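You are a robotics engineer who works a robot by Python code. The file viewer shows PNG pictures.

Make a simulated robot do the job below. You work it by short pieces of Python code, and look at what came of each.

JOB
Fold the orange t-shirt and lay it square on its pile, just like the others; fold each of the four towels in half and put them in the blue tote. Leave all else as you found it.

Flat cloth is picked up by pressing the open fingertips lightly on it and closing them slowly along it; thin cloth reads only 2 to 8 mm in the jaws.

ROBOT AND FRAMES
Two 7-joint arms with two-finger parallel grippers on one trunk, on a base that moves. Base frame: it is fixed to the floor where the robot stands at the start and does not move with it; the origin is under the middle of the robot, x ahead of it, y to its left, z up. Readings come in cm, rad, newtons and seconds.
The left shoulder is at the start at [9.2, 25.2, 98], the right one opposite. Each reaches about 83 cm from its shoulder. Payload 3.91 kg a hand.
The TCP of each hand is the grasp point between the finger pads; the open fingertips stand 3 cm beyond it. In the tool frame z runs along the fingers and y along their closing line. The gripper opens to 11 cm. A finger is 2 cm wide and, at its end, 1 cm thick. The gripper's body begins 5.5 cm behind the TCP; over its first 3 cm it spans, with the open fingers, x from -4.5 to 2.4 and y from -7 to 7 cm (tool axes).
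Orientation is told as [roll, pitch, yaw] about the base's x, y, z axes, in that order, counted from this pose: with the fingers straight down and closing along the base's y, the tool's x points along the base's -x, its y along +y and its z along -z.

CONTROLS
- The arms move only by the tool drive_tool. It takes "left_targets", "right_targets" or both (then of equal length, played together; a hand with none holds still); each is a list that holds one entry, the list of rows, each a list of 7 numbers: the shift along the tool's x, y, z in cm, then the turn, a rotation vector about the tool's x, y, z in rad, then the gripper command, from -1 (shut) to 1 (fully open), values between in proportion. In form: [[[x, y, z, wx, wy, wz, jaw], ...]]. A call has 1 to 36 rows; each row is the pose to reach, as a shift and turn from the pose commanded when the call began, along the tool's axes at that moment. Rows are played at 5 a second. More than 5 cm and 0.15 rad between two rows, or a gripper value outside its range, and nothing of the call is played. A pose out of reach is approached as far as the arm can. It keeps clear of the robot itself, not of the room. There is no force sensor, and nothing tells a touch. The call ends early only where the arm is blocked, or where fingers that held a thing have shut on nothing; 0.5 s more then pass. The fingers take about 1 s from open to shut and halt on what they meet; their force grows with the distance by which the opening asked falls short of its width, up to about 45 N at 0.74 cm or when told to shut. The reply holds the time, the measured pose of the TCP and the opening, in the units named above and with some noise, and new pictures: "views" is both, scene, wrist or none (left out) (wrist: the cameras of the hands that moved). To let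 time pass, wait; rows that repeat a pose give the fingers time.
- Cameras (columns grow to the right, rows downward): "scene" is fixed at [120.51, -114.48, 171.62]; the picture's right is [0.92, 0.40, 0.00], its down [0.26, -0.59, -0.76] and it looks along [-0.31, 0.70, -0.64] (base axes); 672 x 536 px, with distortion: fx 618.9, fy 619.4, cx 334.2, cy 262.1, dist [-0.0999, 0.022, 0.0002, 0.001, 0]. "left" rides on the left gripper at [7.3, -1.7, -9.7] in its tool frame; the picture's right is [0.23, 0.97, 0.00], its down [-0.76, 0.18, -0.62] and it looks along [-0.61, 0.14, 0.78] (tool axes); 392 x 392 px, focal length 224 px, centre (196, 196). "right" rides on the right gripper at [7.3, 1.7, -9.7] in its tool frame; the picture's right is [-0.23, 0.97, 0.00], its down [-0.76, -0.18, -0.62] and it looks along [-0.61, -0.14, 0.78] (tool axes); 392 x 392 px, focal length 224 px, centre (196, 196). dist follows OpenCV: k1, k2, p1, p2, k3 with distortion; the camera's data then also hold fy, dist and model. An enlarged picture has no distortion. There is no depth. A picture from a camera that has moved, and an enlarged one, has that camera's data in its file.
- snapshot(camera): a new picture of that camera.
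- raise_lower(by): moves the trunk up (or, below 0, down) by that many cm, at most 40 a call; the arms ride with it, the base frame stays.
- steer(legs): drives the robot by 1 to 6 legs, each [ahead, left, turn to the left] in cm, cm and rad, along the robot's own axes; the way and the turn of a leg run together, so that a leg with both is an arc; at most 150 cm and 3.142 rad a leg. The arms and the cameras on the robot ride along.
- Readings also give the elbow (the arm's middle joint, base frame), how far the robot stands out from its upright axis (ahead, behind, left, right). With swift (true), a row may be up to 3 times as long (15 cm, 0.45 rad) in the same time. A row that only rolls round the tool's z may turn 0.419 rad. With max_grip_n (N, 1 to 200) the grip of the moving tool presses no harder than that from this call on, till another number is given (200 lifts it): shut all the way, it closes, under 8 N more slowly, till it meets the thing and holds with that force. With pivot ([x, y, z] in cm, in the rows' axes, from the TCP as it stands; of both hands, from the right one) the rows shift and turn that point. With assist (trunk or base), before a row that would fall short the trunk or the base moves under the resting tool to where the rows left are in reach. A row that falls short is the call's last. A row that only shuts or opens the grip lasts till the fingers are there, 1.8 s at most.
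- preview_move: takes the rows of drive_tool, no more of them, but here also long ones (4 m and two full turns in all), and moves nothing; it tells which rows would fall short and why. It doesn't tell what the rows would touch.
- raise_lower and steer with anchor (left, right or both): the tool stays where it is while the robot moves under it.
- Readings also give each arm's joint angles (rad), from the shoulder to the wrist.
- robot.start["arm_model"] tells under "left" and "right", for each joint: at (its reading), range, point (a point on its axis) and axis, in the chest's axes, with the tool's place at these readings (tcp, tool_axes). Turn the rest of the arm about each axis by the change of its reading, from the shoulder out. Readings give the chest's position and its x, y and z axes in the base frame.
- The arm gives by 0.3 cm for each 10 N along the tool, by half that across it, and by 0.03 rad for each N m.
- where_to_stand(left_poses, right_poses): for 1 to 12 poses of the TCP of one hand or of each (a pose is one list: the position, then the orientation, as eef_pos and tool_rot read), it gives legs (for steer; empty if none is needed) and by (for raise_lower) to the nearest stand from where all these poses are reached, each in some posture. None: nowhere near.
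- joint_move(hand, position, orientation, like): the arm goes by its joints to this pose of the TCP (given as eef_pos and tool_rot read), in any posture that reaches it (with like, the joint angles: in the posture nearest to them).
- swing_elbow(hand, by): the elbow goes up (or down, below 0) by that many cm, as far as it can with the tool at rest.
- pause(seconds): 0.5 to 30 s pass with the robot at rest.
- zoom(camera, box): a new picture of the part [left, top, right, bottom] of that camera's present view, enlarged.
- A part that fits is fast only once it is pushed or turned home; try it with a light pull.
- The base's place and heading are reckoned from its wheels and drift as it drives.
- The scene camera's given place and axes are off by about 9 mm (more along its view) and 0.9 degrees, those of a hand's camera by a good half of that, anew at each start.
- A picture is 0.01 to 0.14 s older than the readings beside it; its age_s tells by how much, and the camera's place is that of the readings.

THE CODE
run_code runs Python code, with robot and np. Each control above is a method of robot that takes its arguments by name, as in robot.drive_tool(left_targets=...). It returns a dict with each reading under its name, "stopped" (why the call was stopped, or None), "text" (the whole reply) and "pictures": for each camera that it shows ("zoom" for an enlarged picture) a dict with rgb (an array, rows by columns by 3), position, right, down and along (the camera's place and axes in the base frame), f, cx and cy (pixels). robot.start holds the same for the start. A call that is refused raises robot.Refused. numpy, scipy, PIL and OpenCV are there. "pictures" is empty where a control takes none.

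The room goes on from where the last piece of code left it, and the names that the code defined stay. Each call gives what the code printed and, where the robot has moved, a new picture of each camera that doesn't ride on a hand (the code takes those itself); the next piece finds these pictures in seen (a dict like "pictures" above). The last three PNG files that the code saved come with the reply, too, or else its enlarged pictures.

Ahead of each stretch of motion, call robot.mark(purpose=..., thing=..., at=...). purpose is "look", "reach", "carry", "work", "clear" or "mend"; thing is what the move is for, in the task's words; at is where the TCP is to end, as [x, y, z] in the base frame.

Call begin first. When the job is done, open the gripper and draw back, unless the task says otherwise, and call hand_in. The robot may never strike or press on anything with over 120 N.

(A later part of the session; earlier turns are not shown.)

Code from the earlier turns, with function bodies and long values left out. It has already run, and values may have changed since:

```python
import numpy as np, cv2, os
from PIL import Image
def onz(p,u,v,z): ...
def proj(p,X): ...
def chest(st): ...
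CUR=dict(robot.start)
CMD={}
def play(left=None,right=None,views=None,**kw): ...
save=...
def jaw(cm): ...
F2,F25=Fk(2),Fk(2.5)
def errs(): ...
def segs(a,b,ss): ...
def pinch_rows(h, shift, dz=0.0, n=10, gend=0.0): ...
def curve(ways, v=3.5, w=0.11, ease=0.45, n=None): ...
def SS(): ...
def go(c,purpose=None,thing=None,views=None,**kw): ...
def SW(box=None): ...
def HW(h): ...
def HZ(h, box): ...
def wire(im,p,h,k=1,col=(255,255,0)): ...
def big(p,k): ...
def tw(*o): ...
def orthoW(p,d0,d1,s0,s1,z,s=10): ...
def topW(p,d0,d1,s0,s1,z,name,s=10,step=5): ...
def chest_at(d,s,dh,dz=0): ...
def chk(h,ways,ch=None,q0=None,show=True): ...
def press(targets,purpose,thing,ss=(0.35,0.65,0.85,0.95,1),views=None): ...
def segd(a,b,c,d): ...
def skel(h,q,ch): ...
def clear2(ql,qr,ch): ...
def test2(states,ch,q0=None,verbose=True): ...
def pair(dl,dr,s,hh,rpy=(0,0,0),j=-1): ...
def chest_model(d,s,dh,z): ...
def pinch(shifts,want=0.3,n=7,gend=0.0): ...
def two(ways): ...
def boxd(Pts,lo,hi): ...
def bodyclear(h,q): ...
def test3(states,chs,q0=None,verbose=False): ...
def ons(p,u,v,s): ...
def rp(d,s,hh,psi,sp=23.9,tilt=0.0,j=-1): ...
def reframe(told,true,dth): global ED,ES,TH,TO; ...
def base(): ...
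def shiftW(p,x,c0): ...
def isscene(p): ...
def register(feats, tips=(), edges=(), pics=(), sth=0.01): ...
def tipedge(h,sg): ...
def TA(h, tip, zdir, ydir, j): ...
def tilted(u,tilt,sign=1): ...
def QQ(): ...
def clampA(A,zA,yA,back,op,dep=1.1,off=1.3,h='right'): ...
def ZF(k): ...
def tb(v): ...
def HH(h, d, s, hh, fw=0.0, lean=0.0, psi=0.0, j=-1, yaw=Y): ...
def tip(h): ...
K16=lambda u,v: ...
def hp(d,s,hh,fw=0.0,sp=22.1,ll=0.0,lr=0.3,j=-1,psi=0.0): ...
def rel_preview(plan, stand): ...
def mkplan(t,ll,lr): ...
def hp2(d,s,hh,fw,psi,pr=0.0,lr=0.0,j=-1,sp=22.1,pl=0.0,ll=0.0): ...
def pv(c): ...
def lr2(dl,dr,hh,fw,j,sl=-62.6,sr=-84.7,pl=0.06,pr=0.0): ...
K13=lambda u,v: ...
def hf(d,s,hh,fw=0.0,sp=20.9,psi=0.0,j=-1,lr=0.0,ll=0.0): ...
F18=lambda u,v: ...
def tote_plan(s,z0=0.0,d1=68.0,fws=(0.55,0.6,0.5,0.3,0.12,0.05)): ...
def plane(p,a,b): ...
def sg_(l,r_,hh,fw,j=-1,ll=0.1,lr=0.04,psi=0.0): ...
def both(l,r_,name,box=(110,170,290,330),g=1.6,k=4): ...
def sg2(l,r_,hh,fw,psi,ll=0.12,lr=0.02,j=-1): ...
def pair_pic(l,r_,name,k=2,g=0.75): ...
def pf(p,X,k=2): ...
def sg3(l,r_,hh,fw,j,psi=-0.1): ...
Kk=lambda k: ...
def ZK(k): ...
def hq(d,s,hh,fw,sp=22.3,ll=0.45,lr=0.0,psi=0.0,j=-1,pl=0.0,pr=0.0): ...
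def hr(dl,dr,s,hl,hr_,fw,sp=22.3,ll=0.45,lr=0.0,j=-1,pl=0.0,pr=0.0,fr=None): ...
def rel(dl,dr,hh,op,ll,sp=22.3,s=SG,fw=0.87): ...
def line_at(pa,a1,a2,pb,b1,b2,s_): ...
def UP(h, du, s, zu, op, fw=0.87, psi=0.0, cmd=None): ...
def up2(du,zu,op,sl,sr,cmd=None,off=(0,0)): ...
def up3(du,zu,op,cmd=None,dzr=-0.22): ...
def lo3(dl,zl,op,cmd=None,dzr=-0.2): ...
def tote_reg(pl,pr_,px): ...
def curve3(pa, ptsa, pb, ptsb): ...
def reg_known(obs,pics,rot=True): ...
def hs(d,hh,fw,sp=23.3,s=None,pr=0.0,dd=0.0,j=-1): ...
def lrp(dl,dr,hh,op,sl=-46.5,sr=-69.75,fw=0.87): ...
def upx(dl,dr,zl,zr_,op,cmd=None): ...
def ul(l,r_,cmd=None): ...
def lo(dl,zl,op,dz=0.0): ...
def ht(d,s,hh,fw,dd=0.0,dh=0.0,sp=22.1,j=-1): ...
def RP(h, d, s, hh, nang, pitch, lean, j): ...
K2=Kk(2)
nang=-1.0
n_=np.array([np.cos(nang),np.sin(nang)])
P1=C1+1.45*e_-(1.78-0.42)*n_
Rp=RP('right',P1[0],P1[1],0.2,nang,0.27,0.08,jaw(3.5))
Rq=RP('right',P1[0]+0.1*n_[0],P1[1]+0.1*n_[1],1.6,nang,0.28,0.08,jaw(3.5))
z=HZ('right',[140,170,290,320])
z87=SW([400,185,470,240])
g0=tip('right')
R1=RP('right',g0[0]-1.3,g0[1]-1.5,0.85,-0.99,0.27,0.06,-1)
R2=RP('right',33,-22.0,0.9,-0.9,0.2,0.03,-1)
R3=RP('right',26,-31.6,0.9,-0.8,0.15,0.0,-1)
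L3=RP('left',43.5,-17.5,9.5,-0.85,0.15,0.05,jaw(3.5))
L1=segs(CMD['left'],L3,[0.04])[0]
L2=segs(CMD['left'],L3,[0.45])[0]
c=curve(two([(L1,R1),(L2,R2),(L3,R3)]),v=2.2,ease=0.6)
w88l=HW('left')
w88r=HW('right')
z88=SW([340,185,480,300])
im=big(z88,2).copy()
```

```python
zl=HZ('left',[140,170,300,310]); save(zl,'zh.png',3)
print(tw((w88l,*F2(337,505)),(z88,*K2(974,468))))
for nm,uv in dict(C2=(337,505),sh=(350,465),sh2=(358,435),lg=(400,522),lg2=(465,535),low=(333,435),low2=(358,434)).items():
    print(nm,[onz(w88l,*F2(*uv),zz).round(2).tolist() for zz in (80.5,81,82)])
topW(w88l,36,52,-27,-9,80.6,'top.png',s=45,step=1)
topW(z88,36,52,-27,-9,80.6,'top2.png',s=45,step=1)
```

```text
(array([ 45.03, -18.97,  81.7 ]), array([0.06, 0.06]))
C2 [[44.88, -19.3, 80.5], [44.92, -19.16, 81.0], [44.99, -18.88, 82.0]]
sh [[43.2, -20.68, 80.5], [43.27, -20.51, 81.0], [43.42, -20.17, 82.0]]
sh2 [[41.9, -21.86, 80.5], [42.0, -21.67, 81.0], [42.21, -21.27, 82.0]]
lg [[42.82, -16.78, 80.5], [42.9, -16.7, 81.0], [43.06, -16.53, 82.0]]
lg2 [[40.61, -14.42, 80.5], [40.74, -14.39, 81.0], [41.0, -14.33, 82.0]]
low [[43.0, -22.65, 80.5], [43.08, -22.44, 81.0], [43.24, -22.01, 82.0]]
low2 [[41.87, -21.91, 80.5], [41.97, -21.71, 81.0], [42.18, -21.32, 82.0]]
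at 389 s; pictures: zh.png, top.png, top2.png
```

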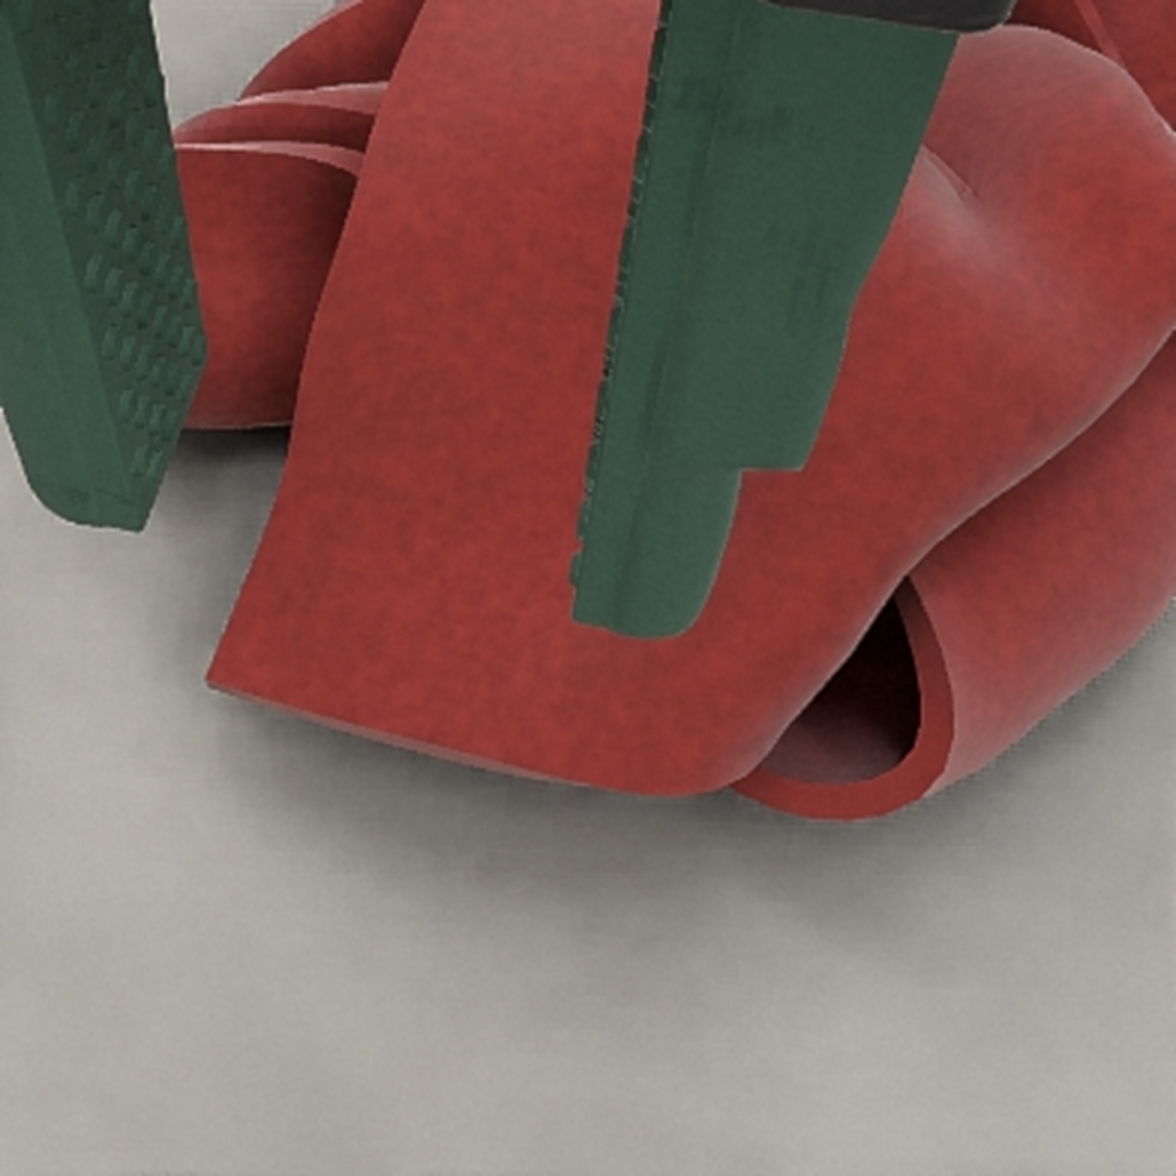

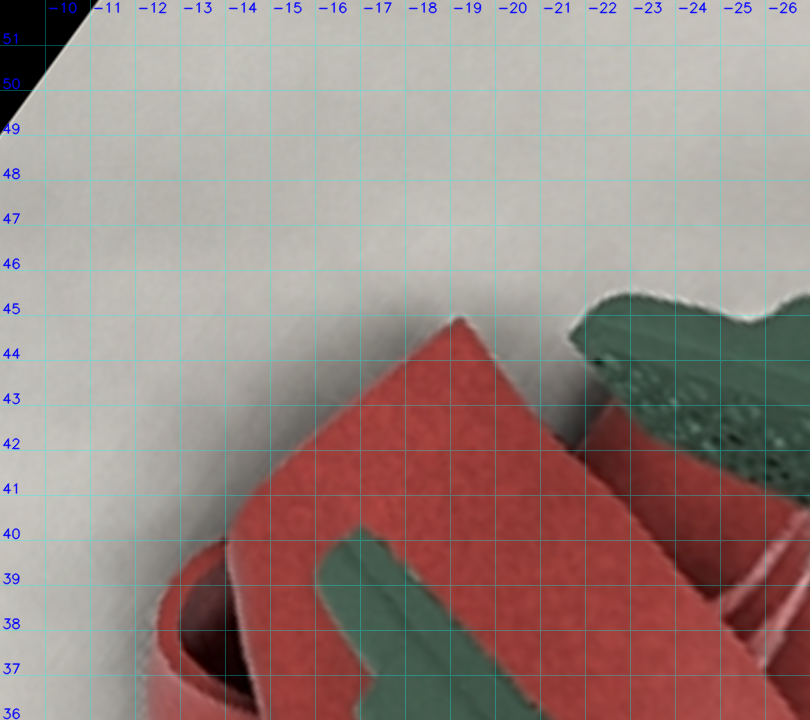

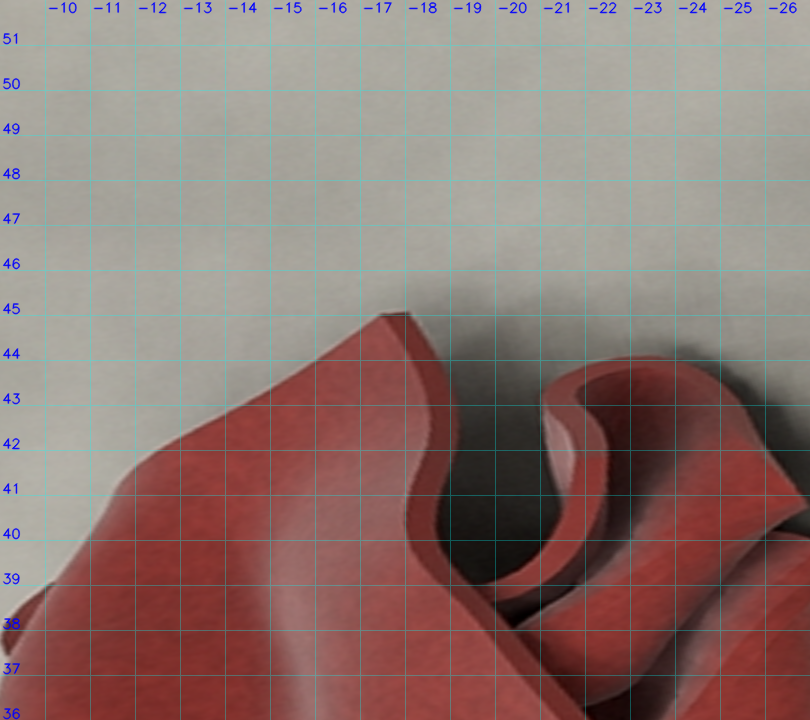

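```python
im=big(z88,2).copy()
for uv in [(337,505),(365,513),(400,522),(430,530),(465,535),(350,465),(358,435)]:
    for zz in np.arange(81,86.1,1):
        X=onz(w88l,*F2(*uv),zz); q=proj(z88,X[None])[0]*2-0.5
        cv2.circle(im,tuple(np.round(q).astype(int).tolist()),2,(255,255,0) if zz%2 else (0,255,255),-1)
        if zz in(81,83): cv2.putText(im,'%d'%(zz-80),(int(q[0])+3,int(q[1])),0,0.3,(255,255,255),1)
Image.fromarray(im[250:620,700:1100]).resize((1200,1110),Image.LANCZOS).save('zr.png')
```

```text
at 389 s; pictures: zr.png
```

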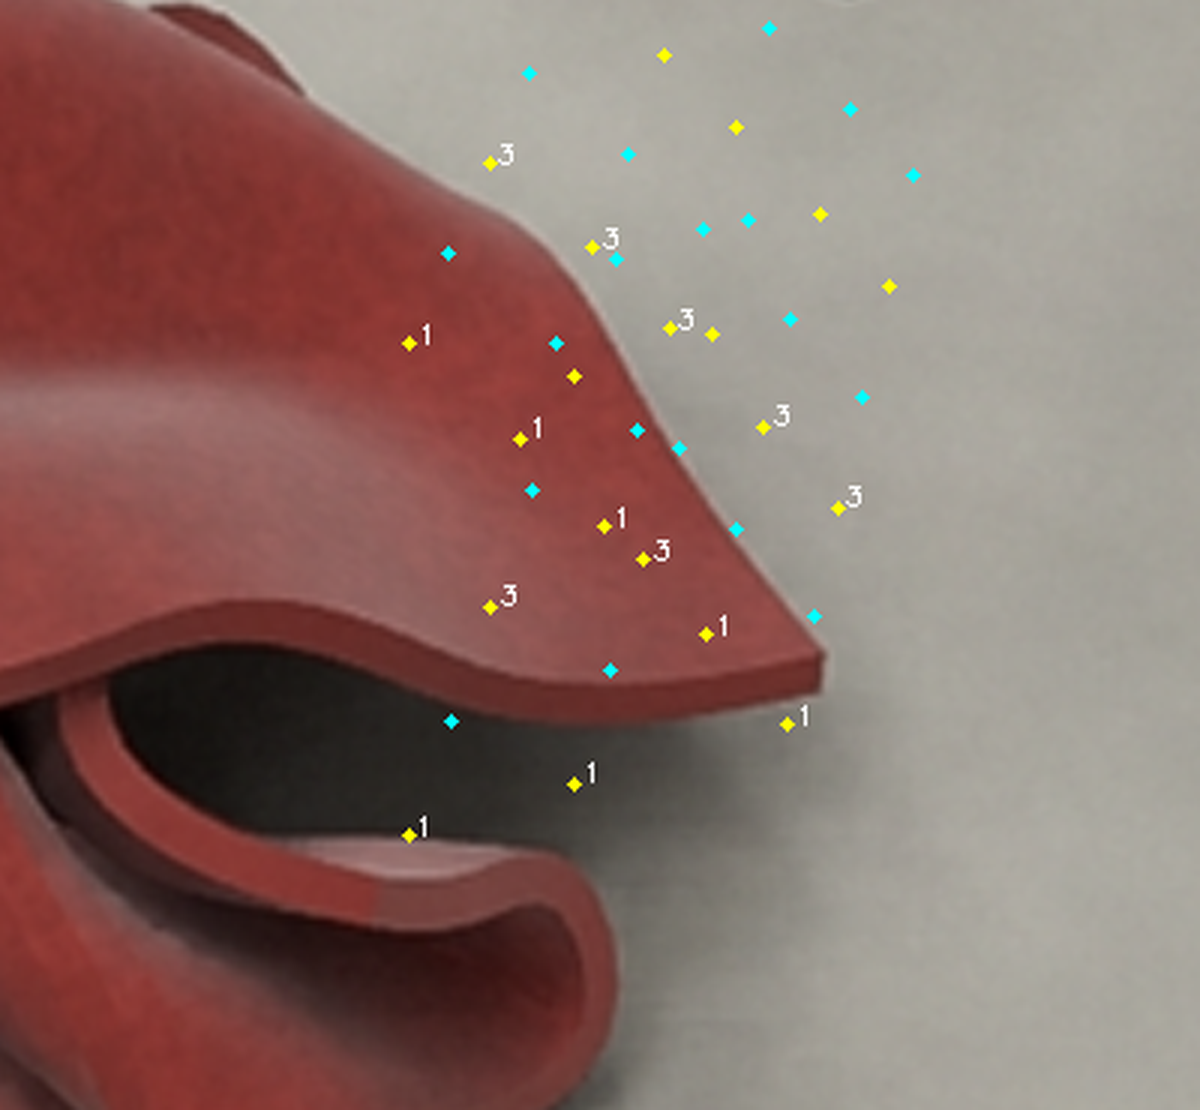

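```python
C2=np.array([45.0,-18.97]); na2=-0.91
n2=np.array([np.cos(na2),np.sin(na2)]); a2=np.array([n2[1],-n2[0]]); print(a2)
P2=C2+1.35*a2-1.5*n2; print(P2)
Lq=RP('left',P2[0]+0.1*n2[0],P2[1]+0.1*n2[1],3.2,na2,0.08,0.08,jaw(3.5))
Lp=RP('left',P2[0],P2[1],0.1,na2,0.07,0.08,jaw(3.5))
print(test3([(CMD['left'],CMD['right']),(Lq,CMD['right']),(Lp,CMD['right'])],chest(CUR),QQ(),True)[:4])
c={'left':segs(CMD['left'],Lq,[0.3,0.7,1])+segs(Lq,Lp,[0.35,0.62,0.82,0.94,1])}
r=go(c,'reach','red towel')
z=HZ('left',[100,170,250,320]); save(z,'zh.png',3)
z89=SW([400,215,470,270]); im=big(z89,2).copy(); wire(im,z89,'left',2); Image.fromarray(im).save('zr.png')
```

```text
[-0.79 -0.61]
[ 43.01 -18.61]
0 err 0.00 clear 8.2 body 16.5 [ 1.85  0.28 -1.59  1.2   1.34 -1.54 -1.51] [ 1.99  0.27 -2.07  1.85 -1.82  1.    0.92]
1 err 0.00 clear 7.1 body 16.5 [ 1.75  0.21 -1.62  1.05  1.35 -1.47 -1.63] [ 1.98  0.27 -2.06  1.85 -1.82  1.    0.92]
2 err 0.00 clear 6.1 body 16.5 [ 1.7   0.19 -1.63  0.99  1.34 -1.42 -1.66] [ 1.98  0.27 -2.06  1.85 -1.82  1.    0.92]
(np.float64(0.0001597646697687214), np.float64(6.143947393084181), np.float64(16.508318067769817), np.float64(0.46375355552510333))
{'left': [0.02, -0.01, 0.33, 3.54], 'right': [-0.06, 0.02, 0.04, 0.54]}
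at 391 s; pictures: scene, zh.png, zr.png
```

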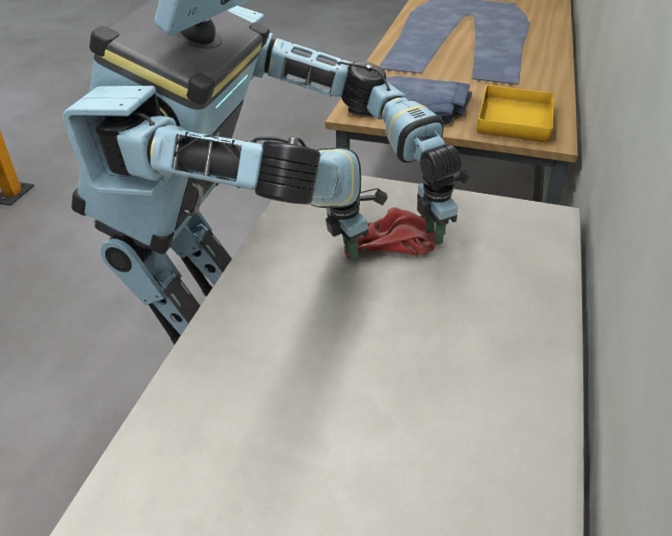

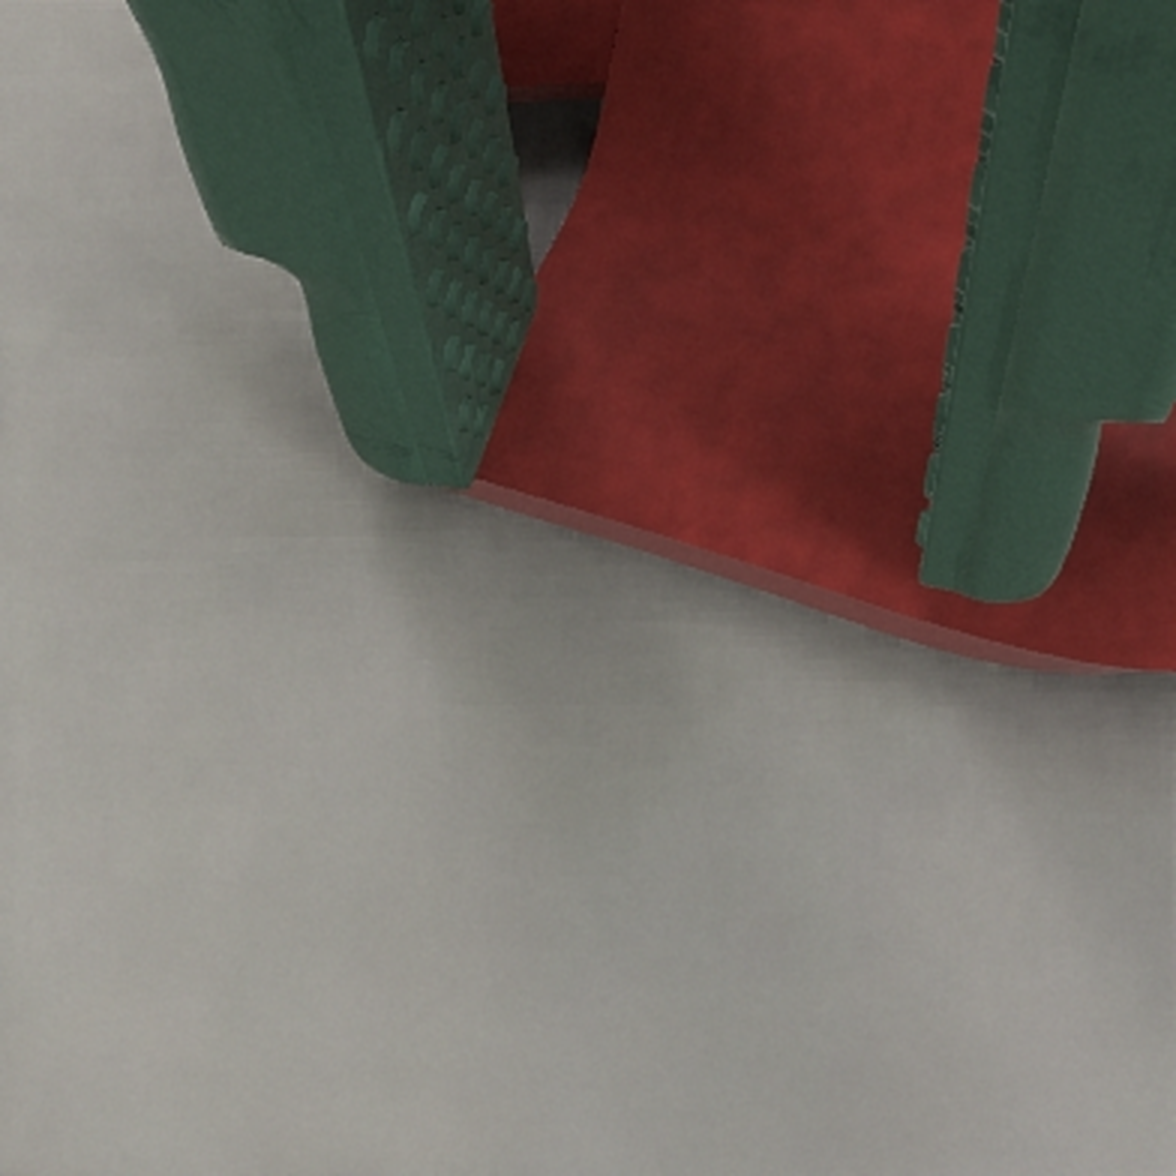

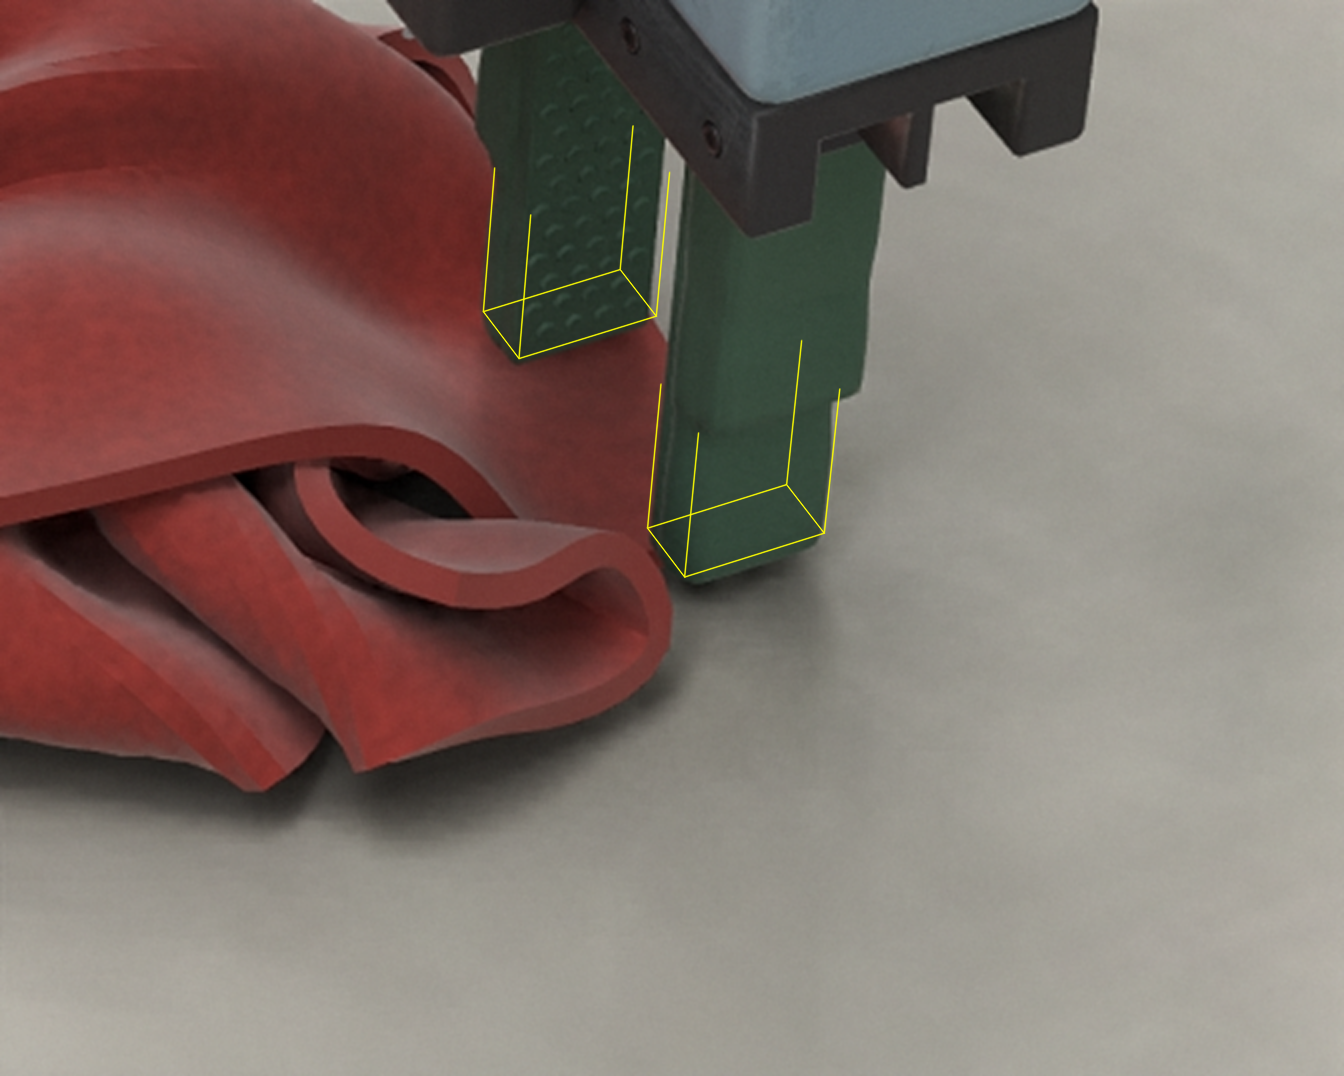

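```python
p,Rm,j=CMD['left']
t=(p+tb(np.r_[0.35*n2,0.04]),Rm,jaw(4.2))
robot.mark(purpose='reach',thing='red towel',at=list(map(float,t[0])))
r=play(left=segs(CMD['left'],t,[0.5,1])); print(errs())
z=HZ('left',[100,170,250,320]); save(z,'zh.png',3)
```

```text
{'left': [0.03, 0.06, 0.19, 3.98], 'right': [-0.06, 0.02, 0.06, 0.54]}
at 392 s; pictures: scene, zh.png
```

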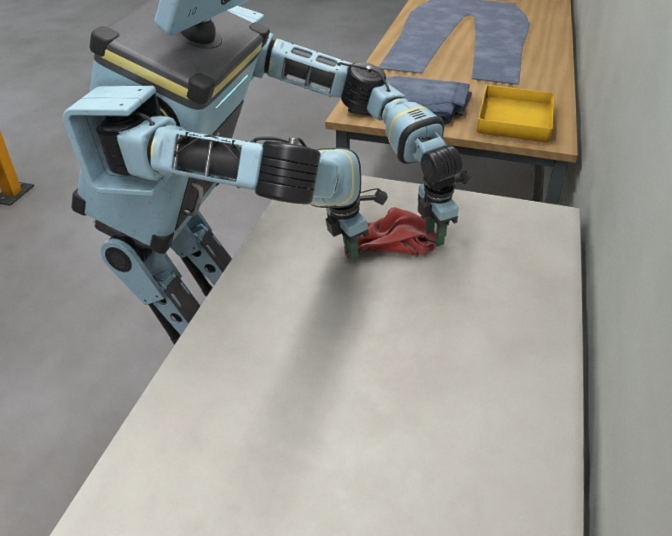

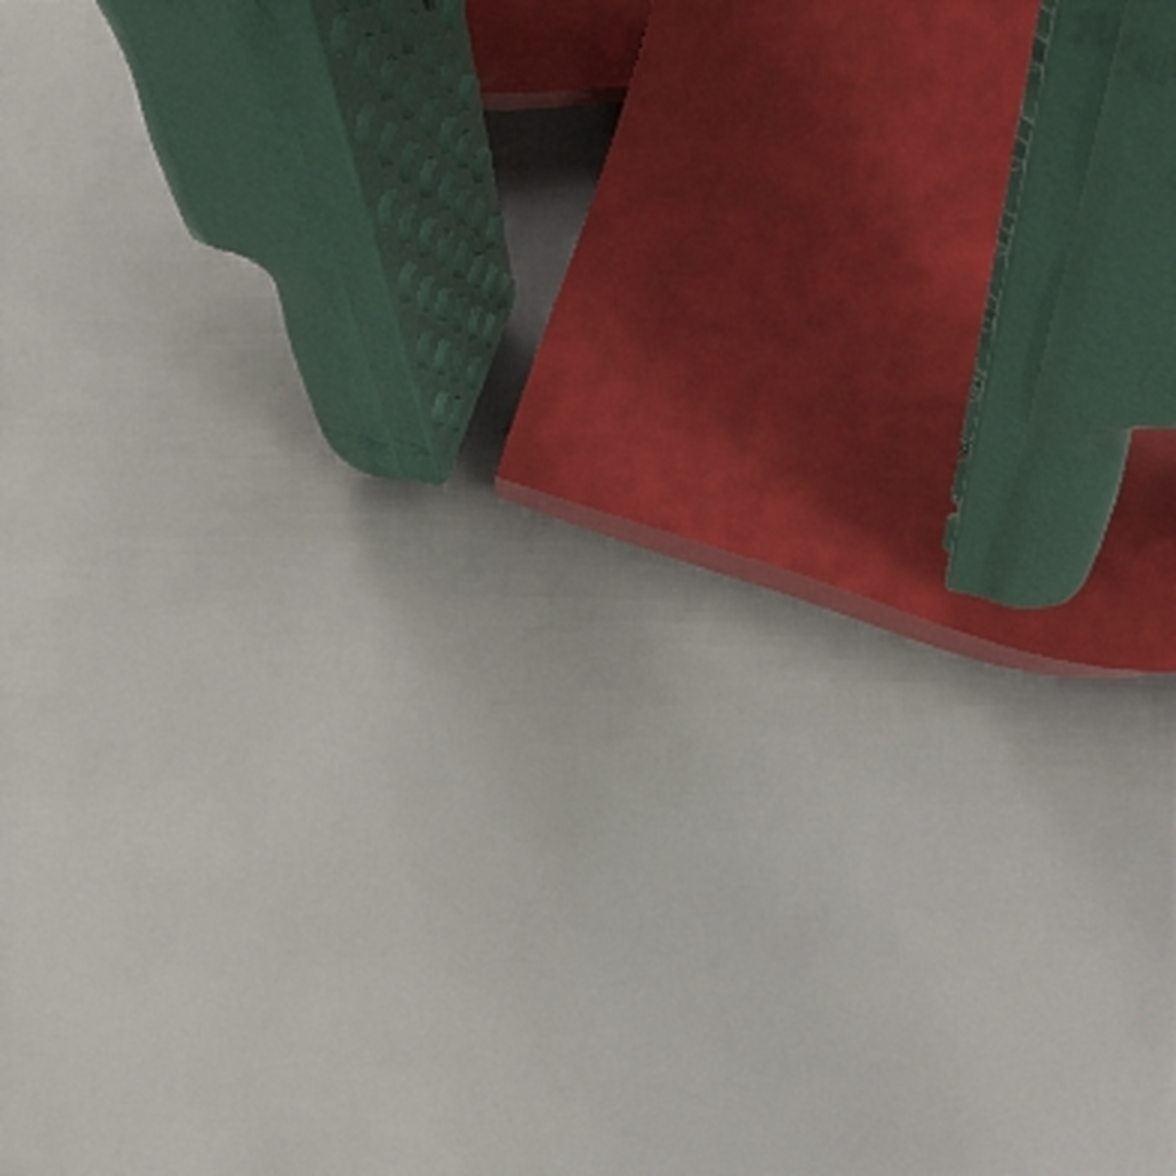

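```python
robot.mark(purpose='reach',thing='red towel',at=list(map(float,CMD['left'][0])))
r=play(left=pinch_rows('left',tb(np.r_[-1.7*n2,0]),-0.1,7)); print(errs())
z=HZ('left',[100,170,250,320]); save(z,'zh.png',3)
print(tip('left'),tip('right'),np.linalg.norm(tip('left')-tip('right')))
```

```text
{'left': [0.07, -0.11, 0.36, 0.54], 'right': [-0.06, 0.01, 0.05, 0.54]}
[ 42.18 -17.55  80.19] [ 26.  -31.6  81.3] 21.46233010194767
at 394 s; pictures: scene, zh.png
```

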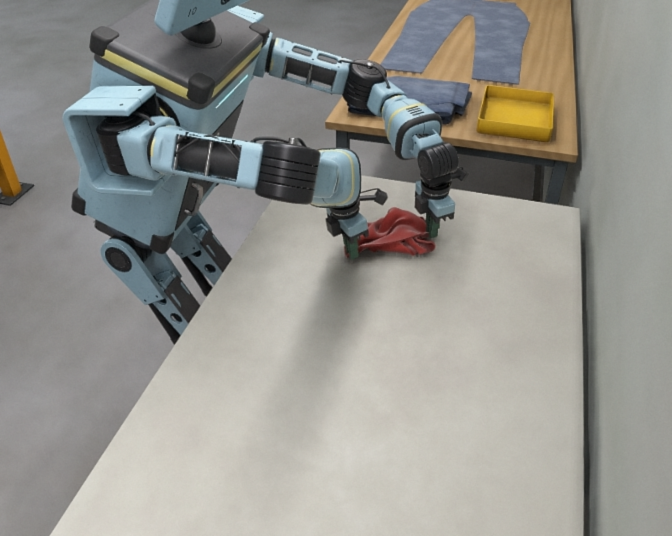

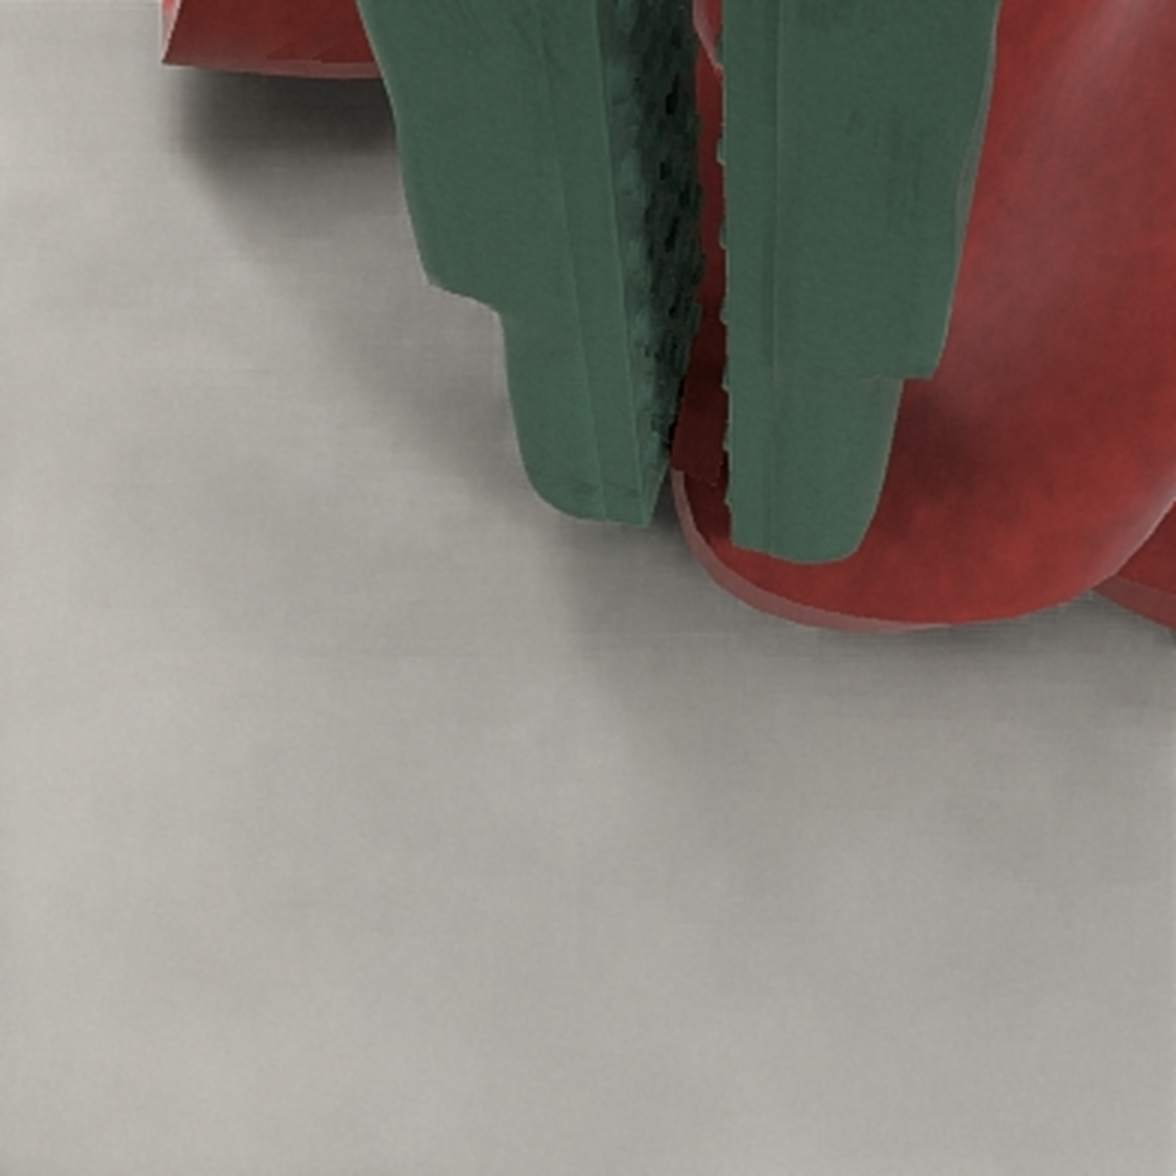

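```python
W=[hf(34,-24.7,3.5,0.0,21.6,-0.85,lr=0.13,ll=-0.04),
   hf(33,-26,16,0.05,22.2,-0.6,lr=0.08,ll=0.0),
   hf(32,-29,32,0.18,22.6,-0.22,lr=0.03,ll=0.03),
   hs(31,46,0.3,sp=22.7,s=-31.2)]
print(test3([(CMD['left'],CMD['right'])]+W,chest(CUR),QQ(),True)[:4])
c=curve(two(W),v=3.0,ease=0.55); print(len(c['left']))
r=go(c,'work','red towel')
z90=SW([280,40,520,280]); save(z90,'zr.png',2,flip=False)
w90l=HW('left'); w90r=HW('right'); pair_pic(w90l,w90r,'pair.png')
```

```text
0 err 0.00 clear 6.3 body 16.5 [ 1.71  0.24 -1.63  1.07  1.33 -1.42 -1.63] [ 1.99  0.27 -2.07  1.85 -1.82  1.    0.92]
1 err 0.00 clear 7.3 body 15.7 [ 1.74  0.32 -1.58  1.2   1.36 -1.42 -1.54] [ 2.04  0.28 -2.03  1.88 -1.75  1.05  0.95]
2 err 0.00 clear 7.4 body 13.5 [ 1.9   0.46 -1.47  1.47  1.49 -1.59 -1.19] [ 2.28  0.4  -1.91  1.96 -1.46  1.22  0.55]
3 err 0.00 clear 7.5 body 13.5 [ 2.24  0.54 -1.46  1.69  1.71 -1.66 -0.63] [ 2.52  0.52 -1.75  1.87 -1.25  1.5  -0.03]
4 err 0.00 clear 7.8 body 10.2 [ 2.6   0.47 -1.51  1.61  1.91 -1.71 -0.4 ] [ 2.67  0.53 -1.6   1.65 -1.21  1.72 -0.4 ]
(np.float64(0.0010308734667374224), np.float64(6.260329435703781), np.float64(10.15245104243817), np.float64(0.28287300182947495))
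16
{'left': [-0.05, -0.02, 0.01, 0.24], 'right': [-0.05, 0.0, 0.02, 0.51]}
at 398 s; pictures: scene, zr.png, pair.png
```

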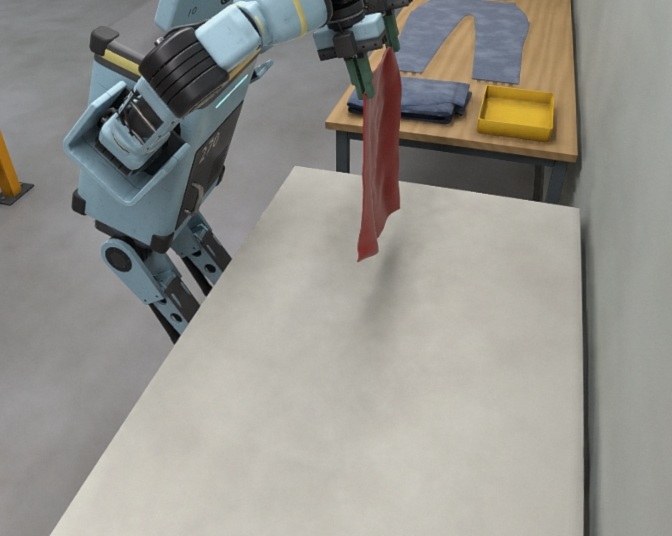

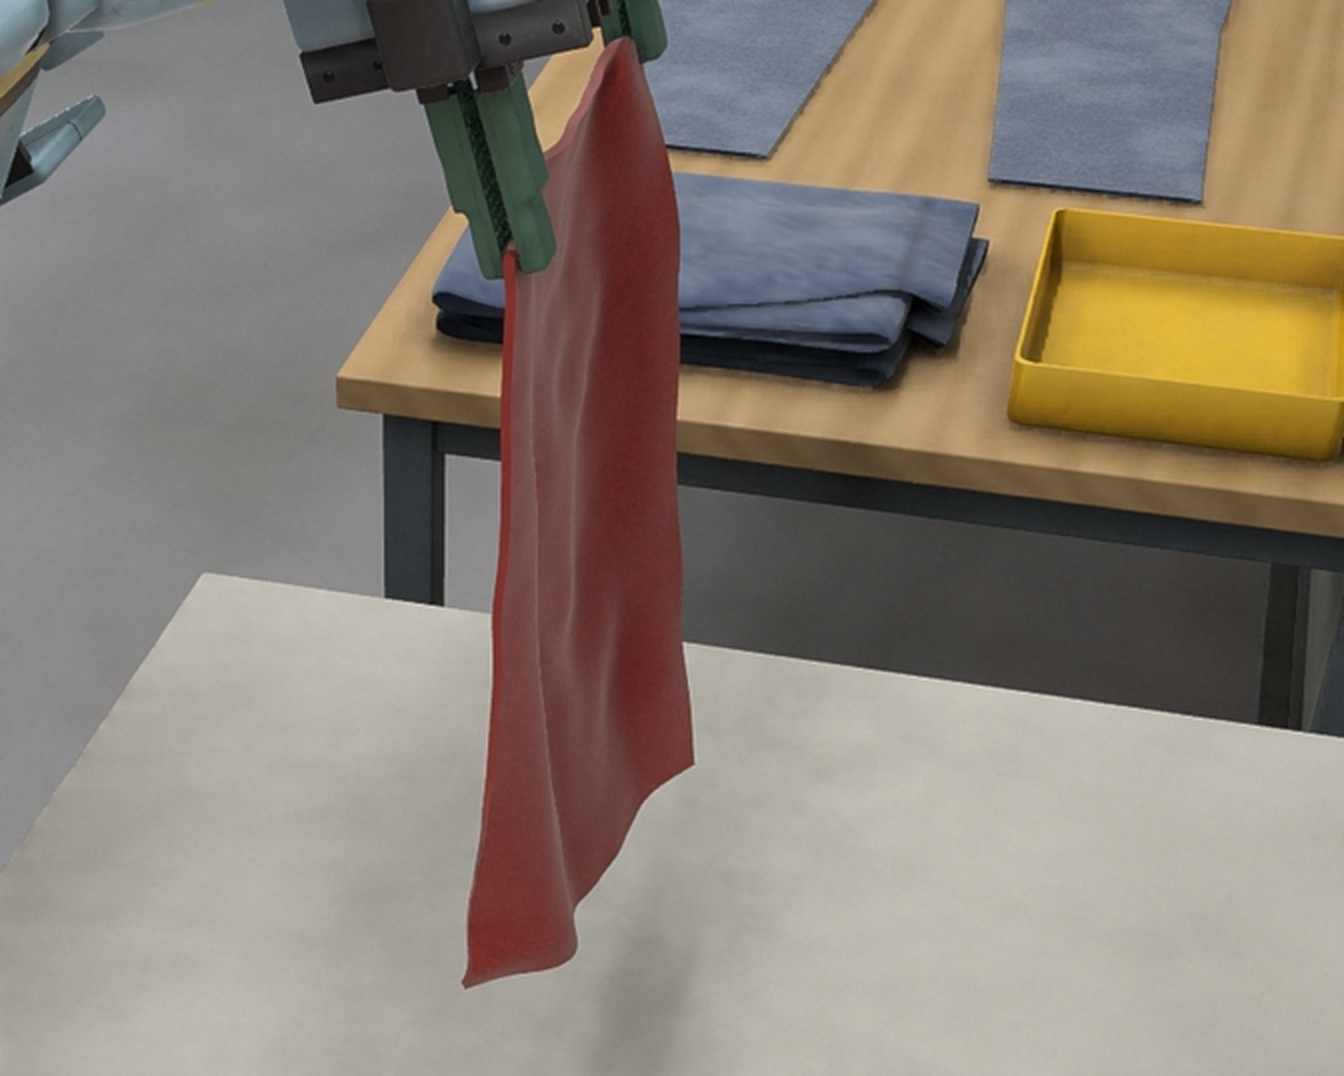

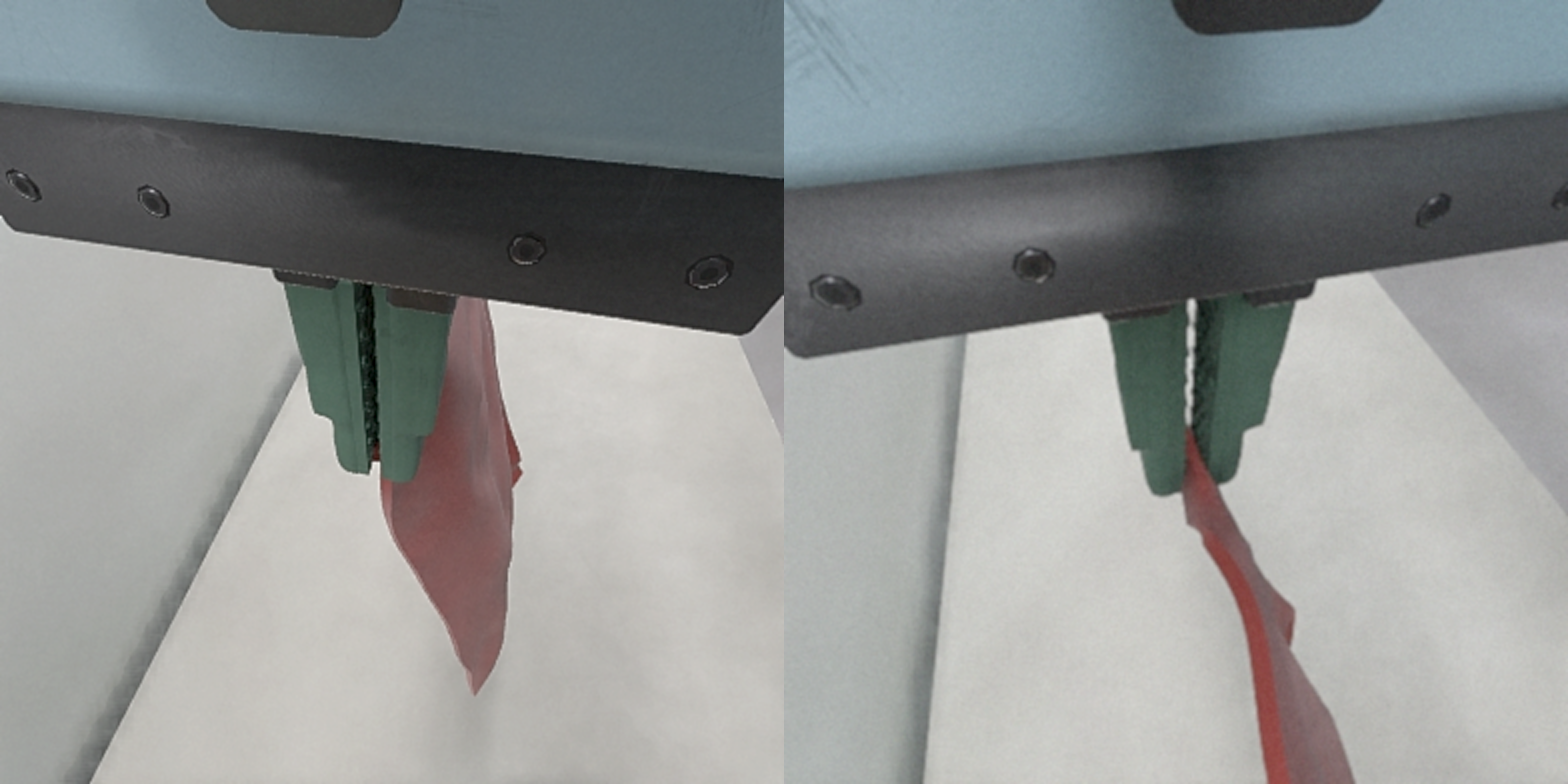

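```python
both(None,None,'zh.png',box=(150,190,250,290))
z=SW([365,25,415,70]); save(z,'zr.png',2,flip=False)
print(tw((w90l,*F2(476,696)),(z90,*K2(694,764))))
print(tw((w90l,*F2(519,484)),(z90,*K2(465,985))))
print(ons(z90,*K2(465,985),-43.8))
print(tip('left'),tip('right'))
```

```text
(array([ 34.59, -19.48,  87.51]), array([1.17, 1.17]))
(array([ 29.61, -42.14,  88.44]), array([0.68, 0.68]))
[ 29.34 -43.8   89.73]
[ 31.   -19.85 126.15] [ 31.   -42.55 126.2 ]
at 402 s; pictures: zh.png, zr.png
```

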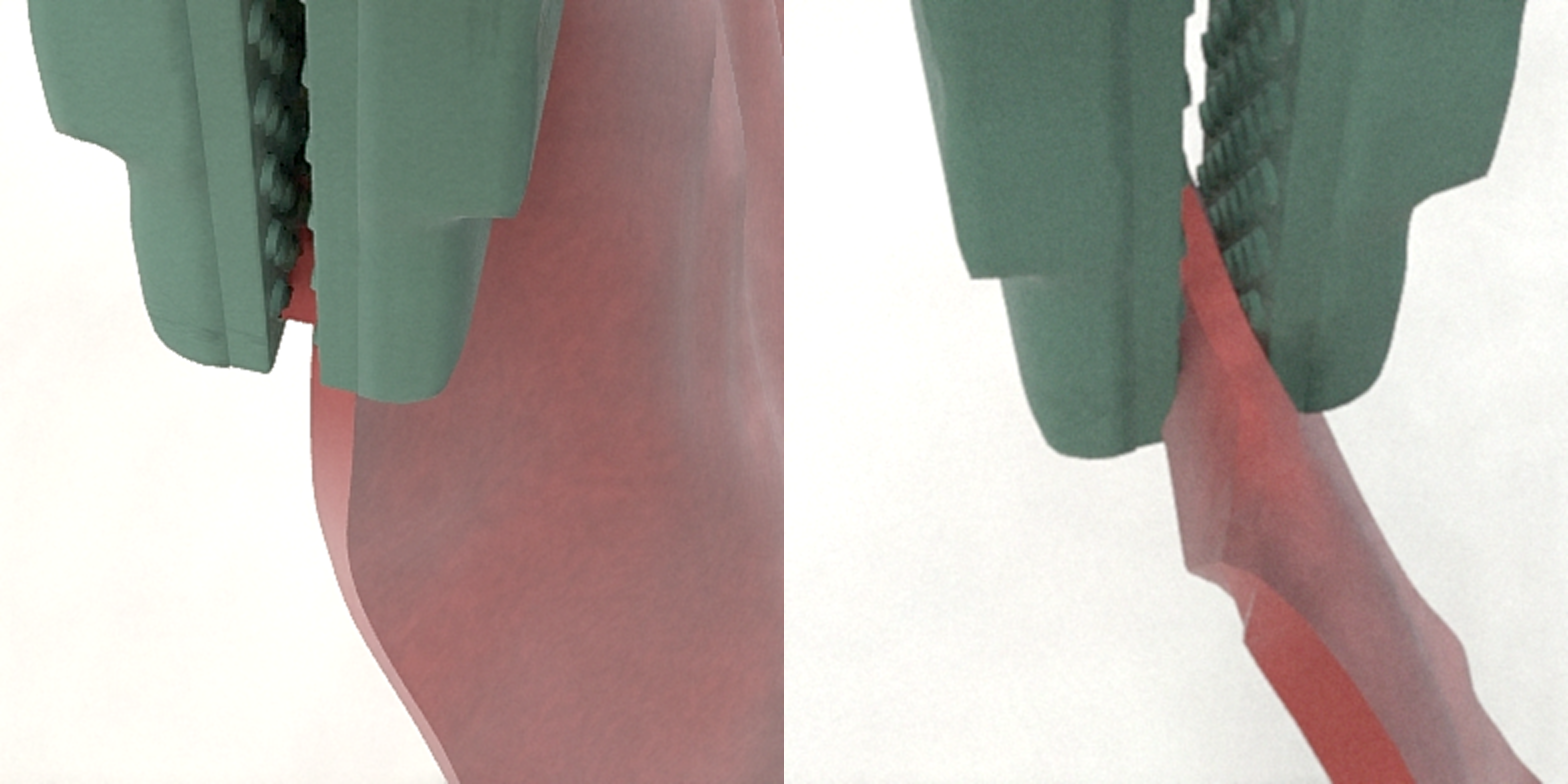

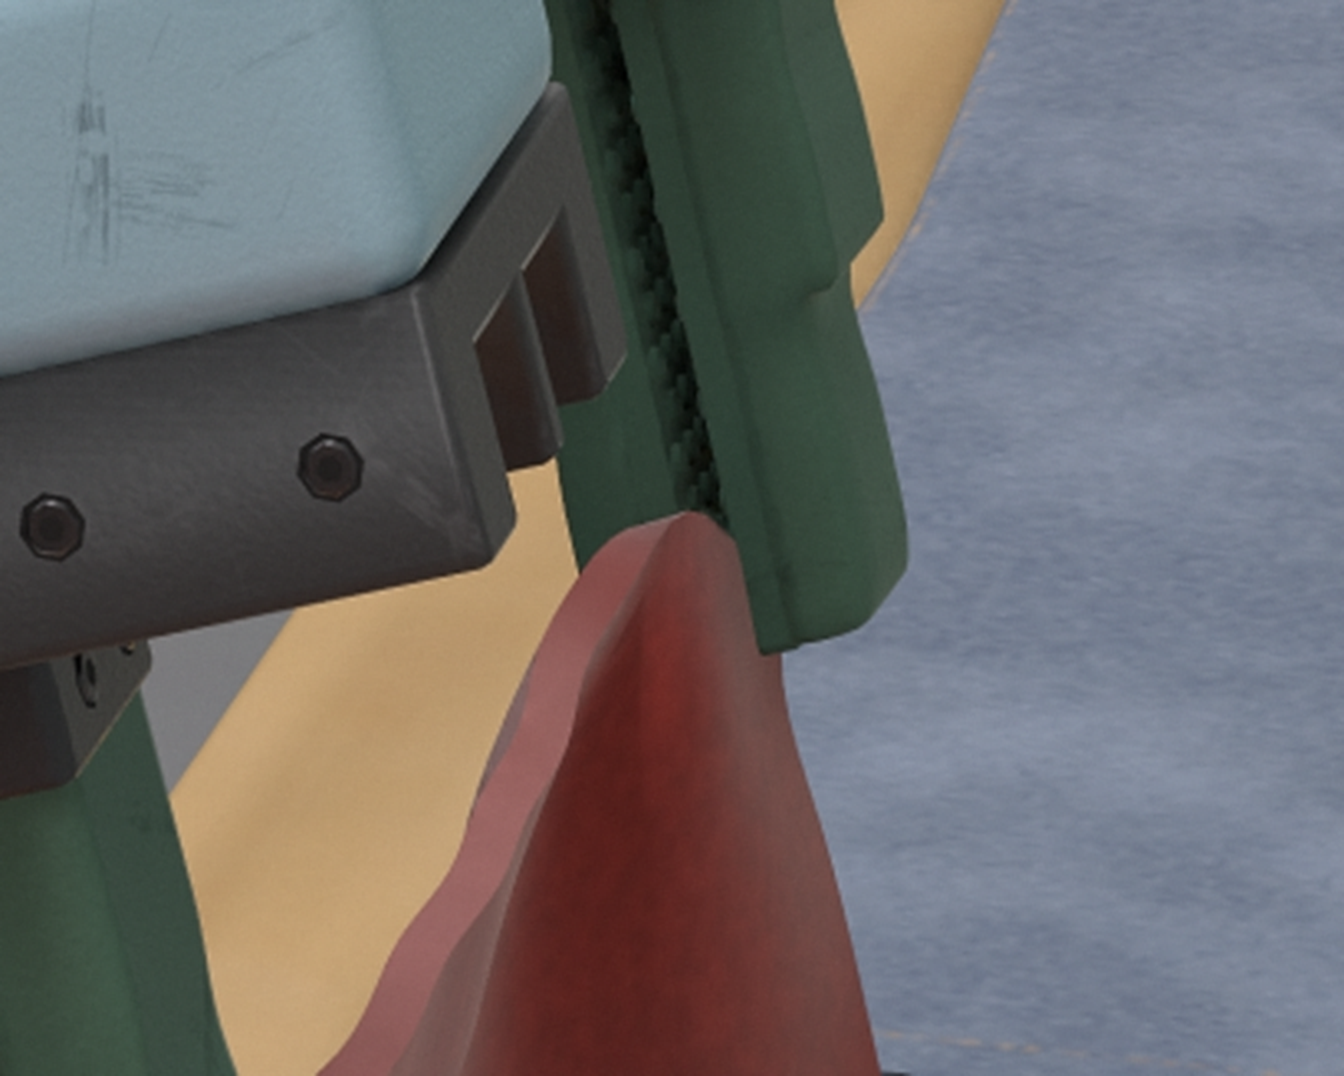

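```python
z91=SW([280,40,520,280]); save(z91,'zr.png',2,flip=False)
w91l=HW('left'); w91r=HW('right'); pair_pic(w91l,w91r,'pair.png')
```

```text
at 402 s; pictures: zr.png, pair.png
```

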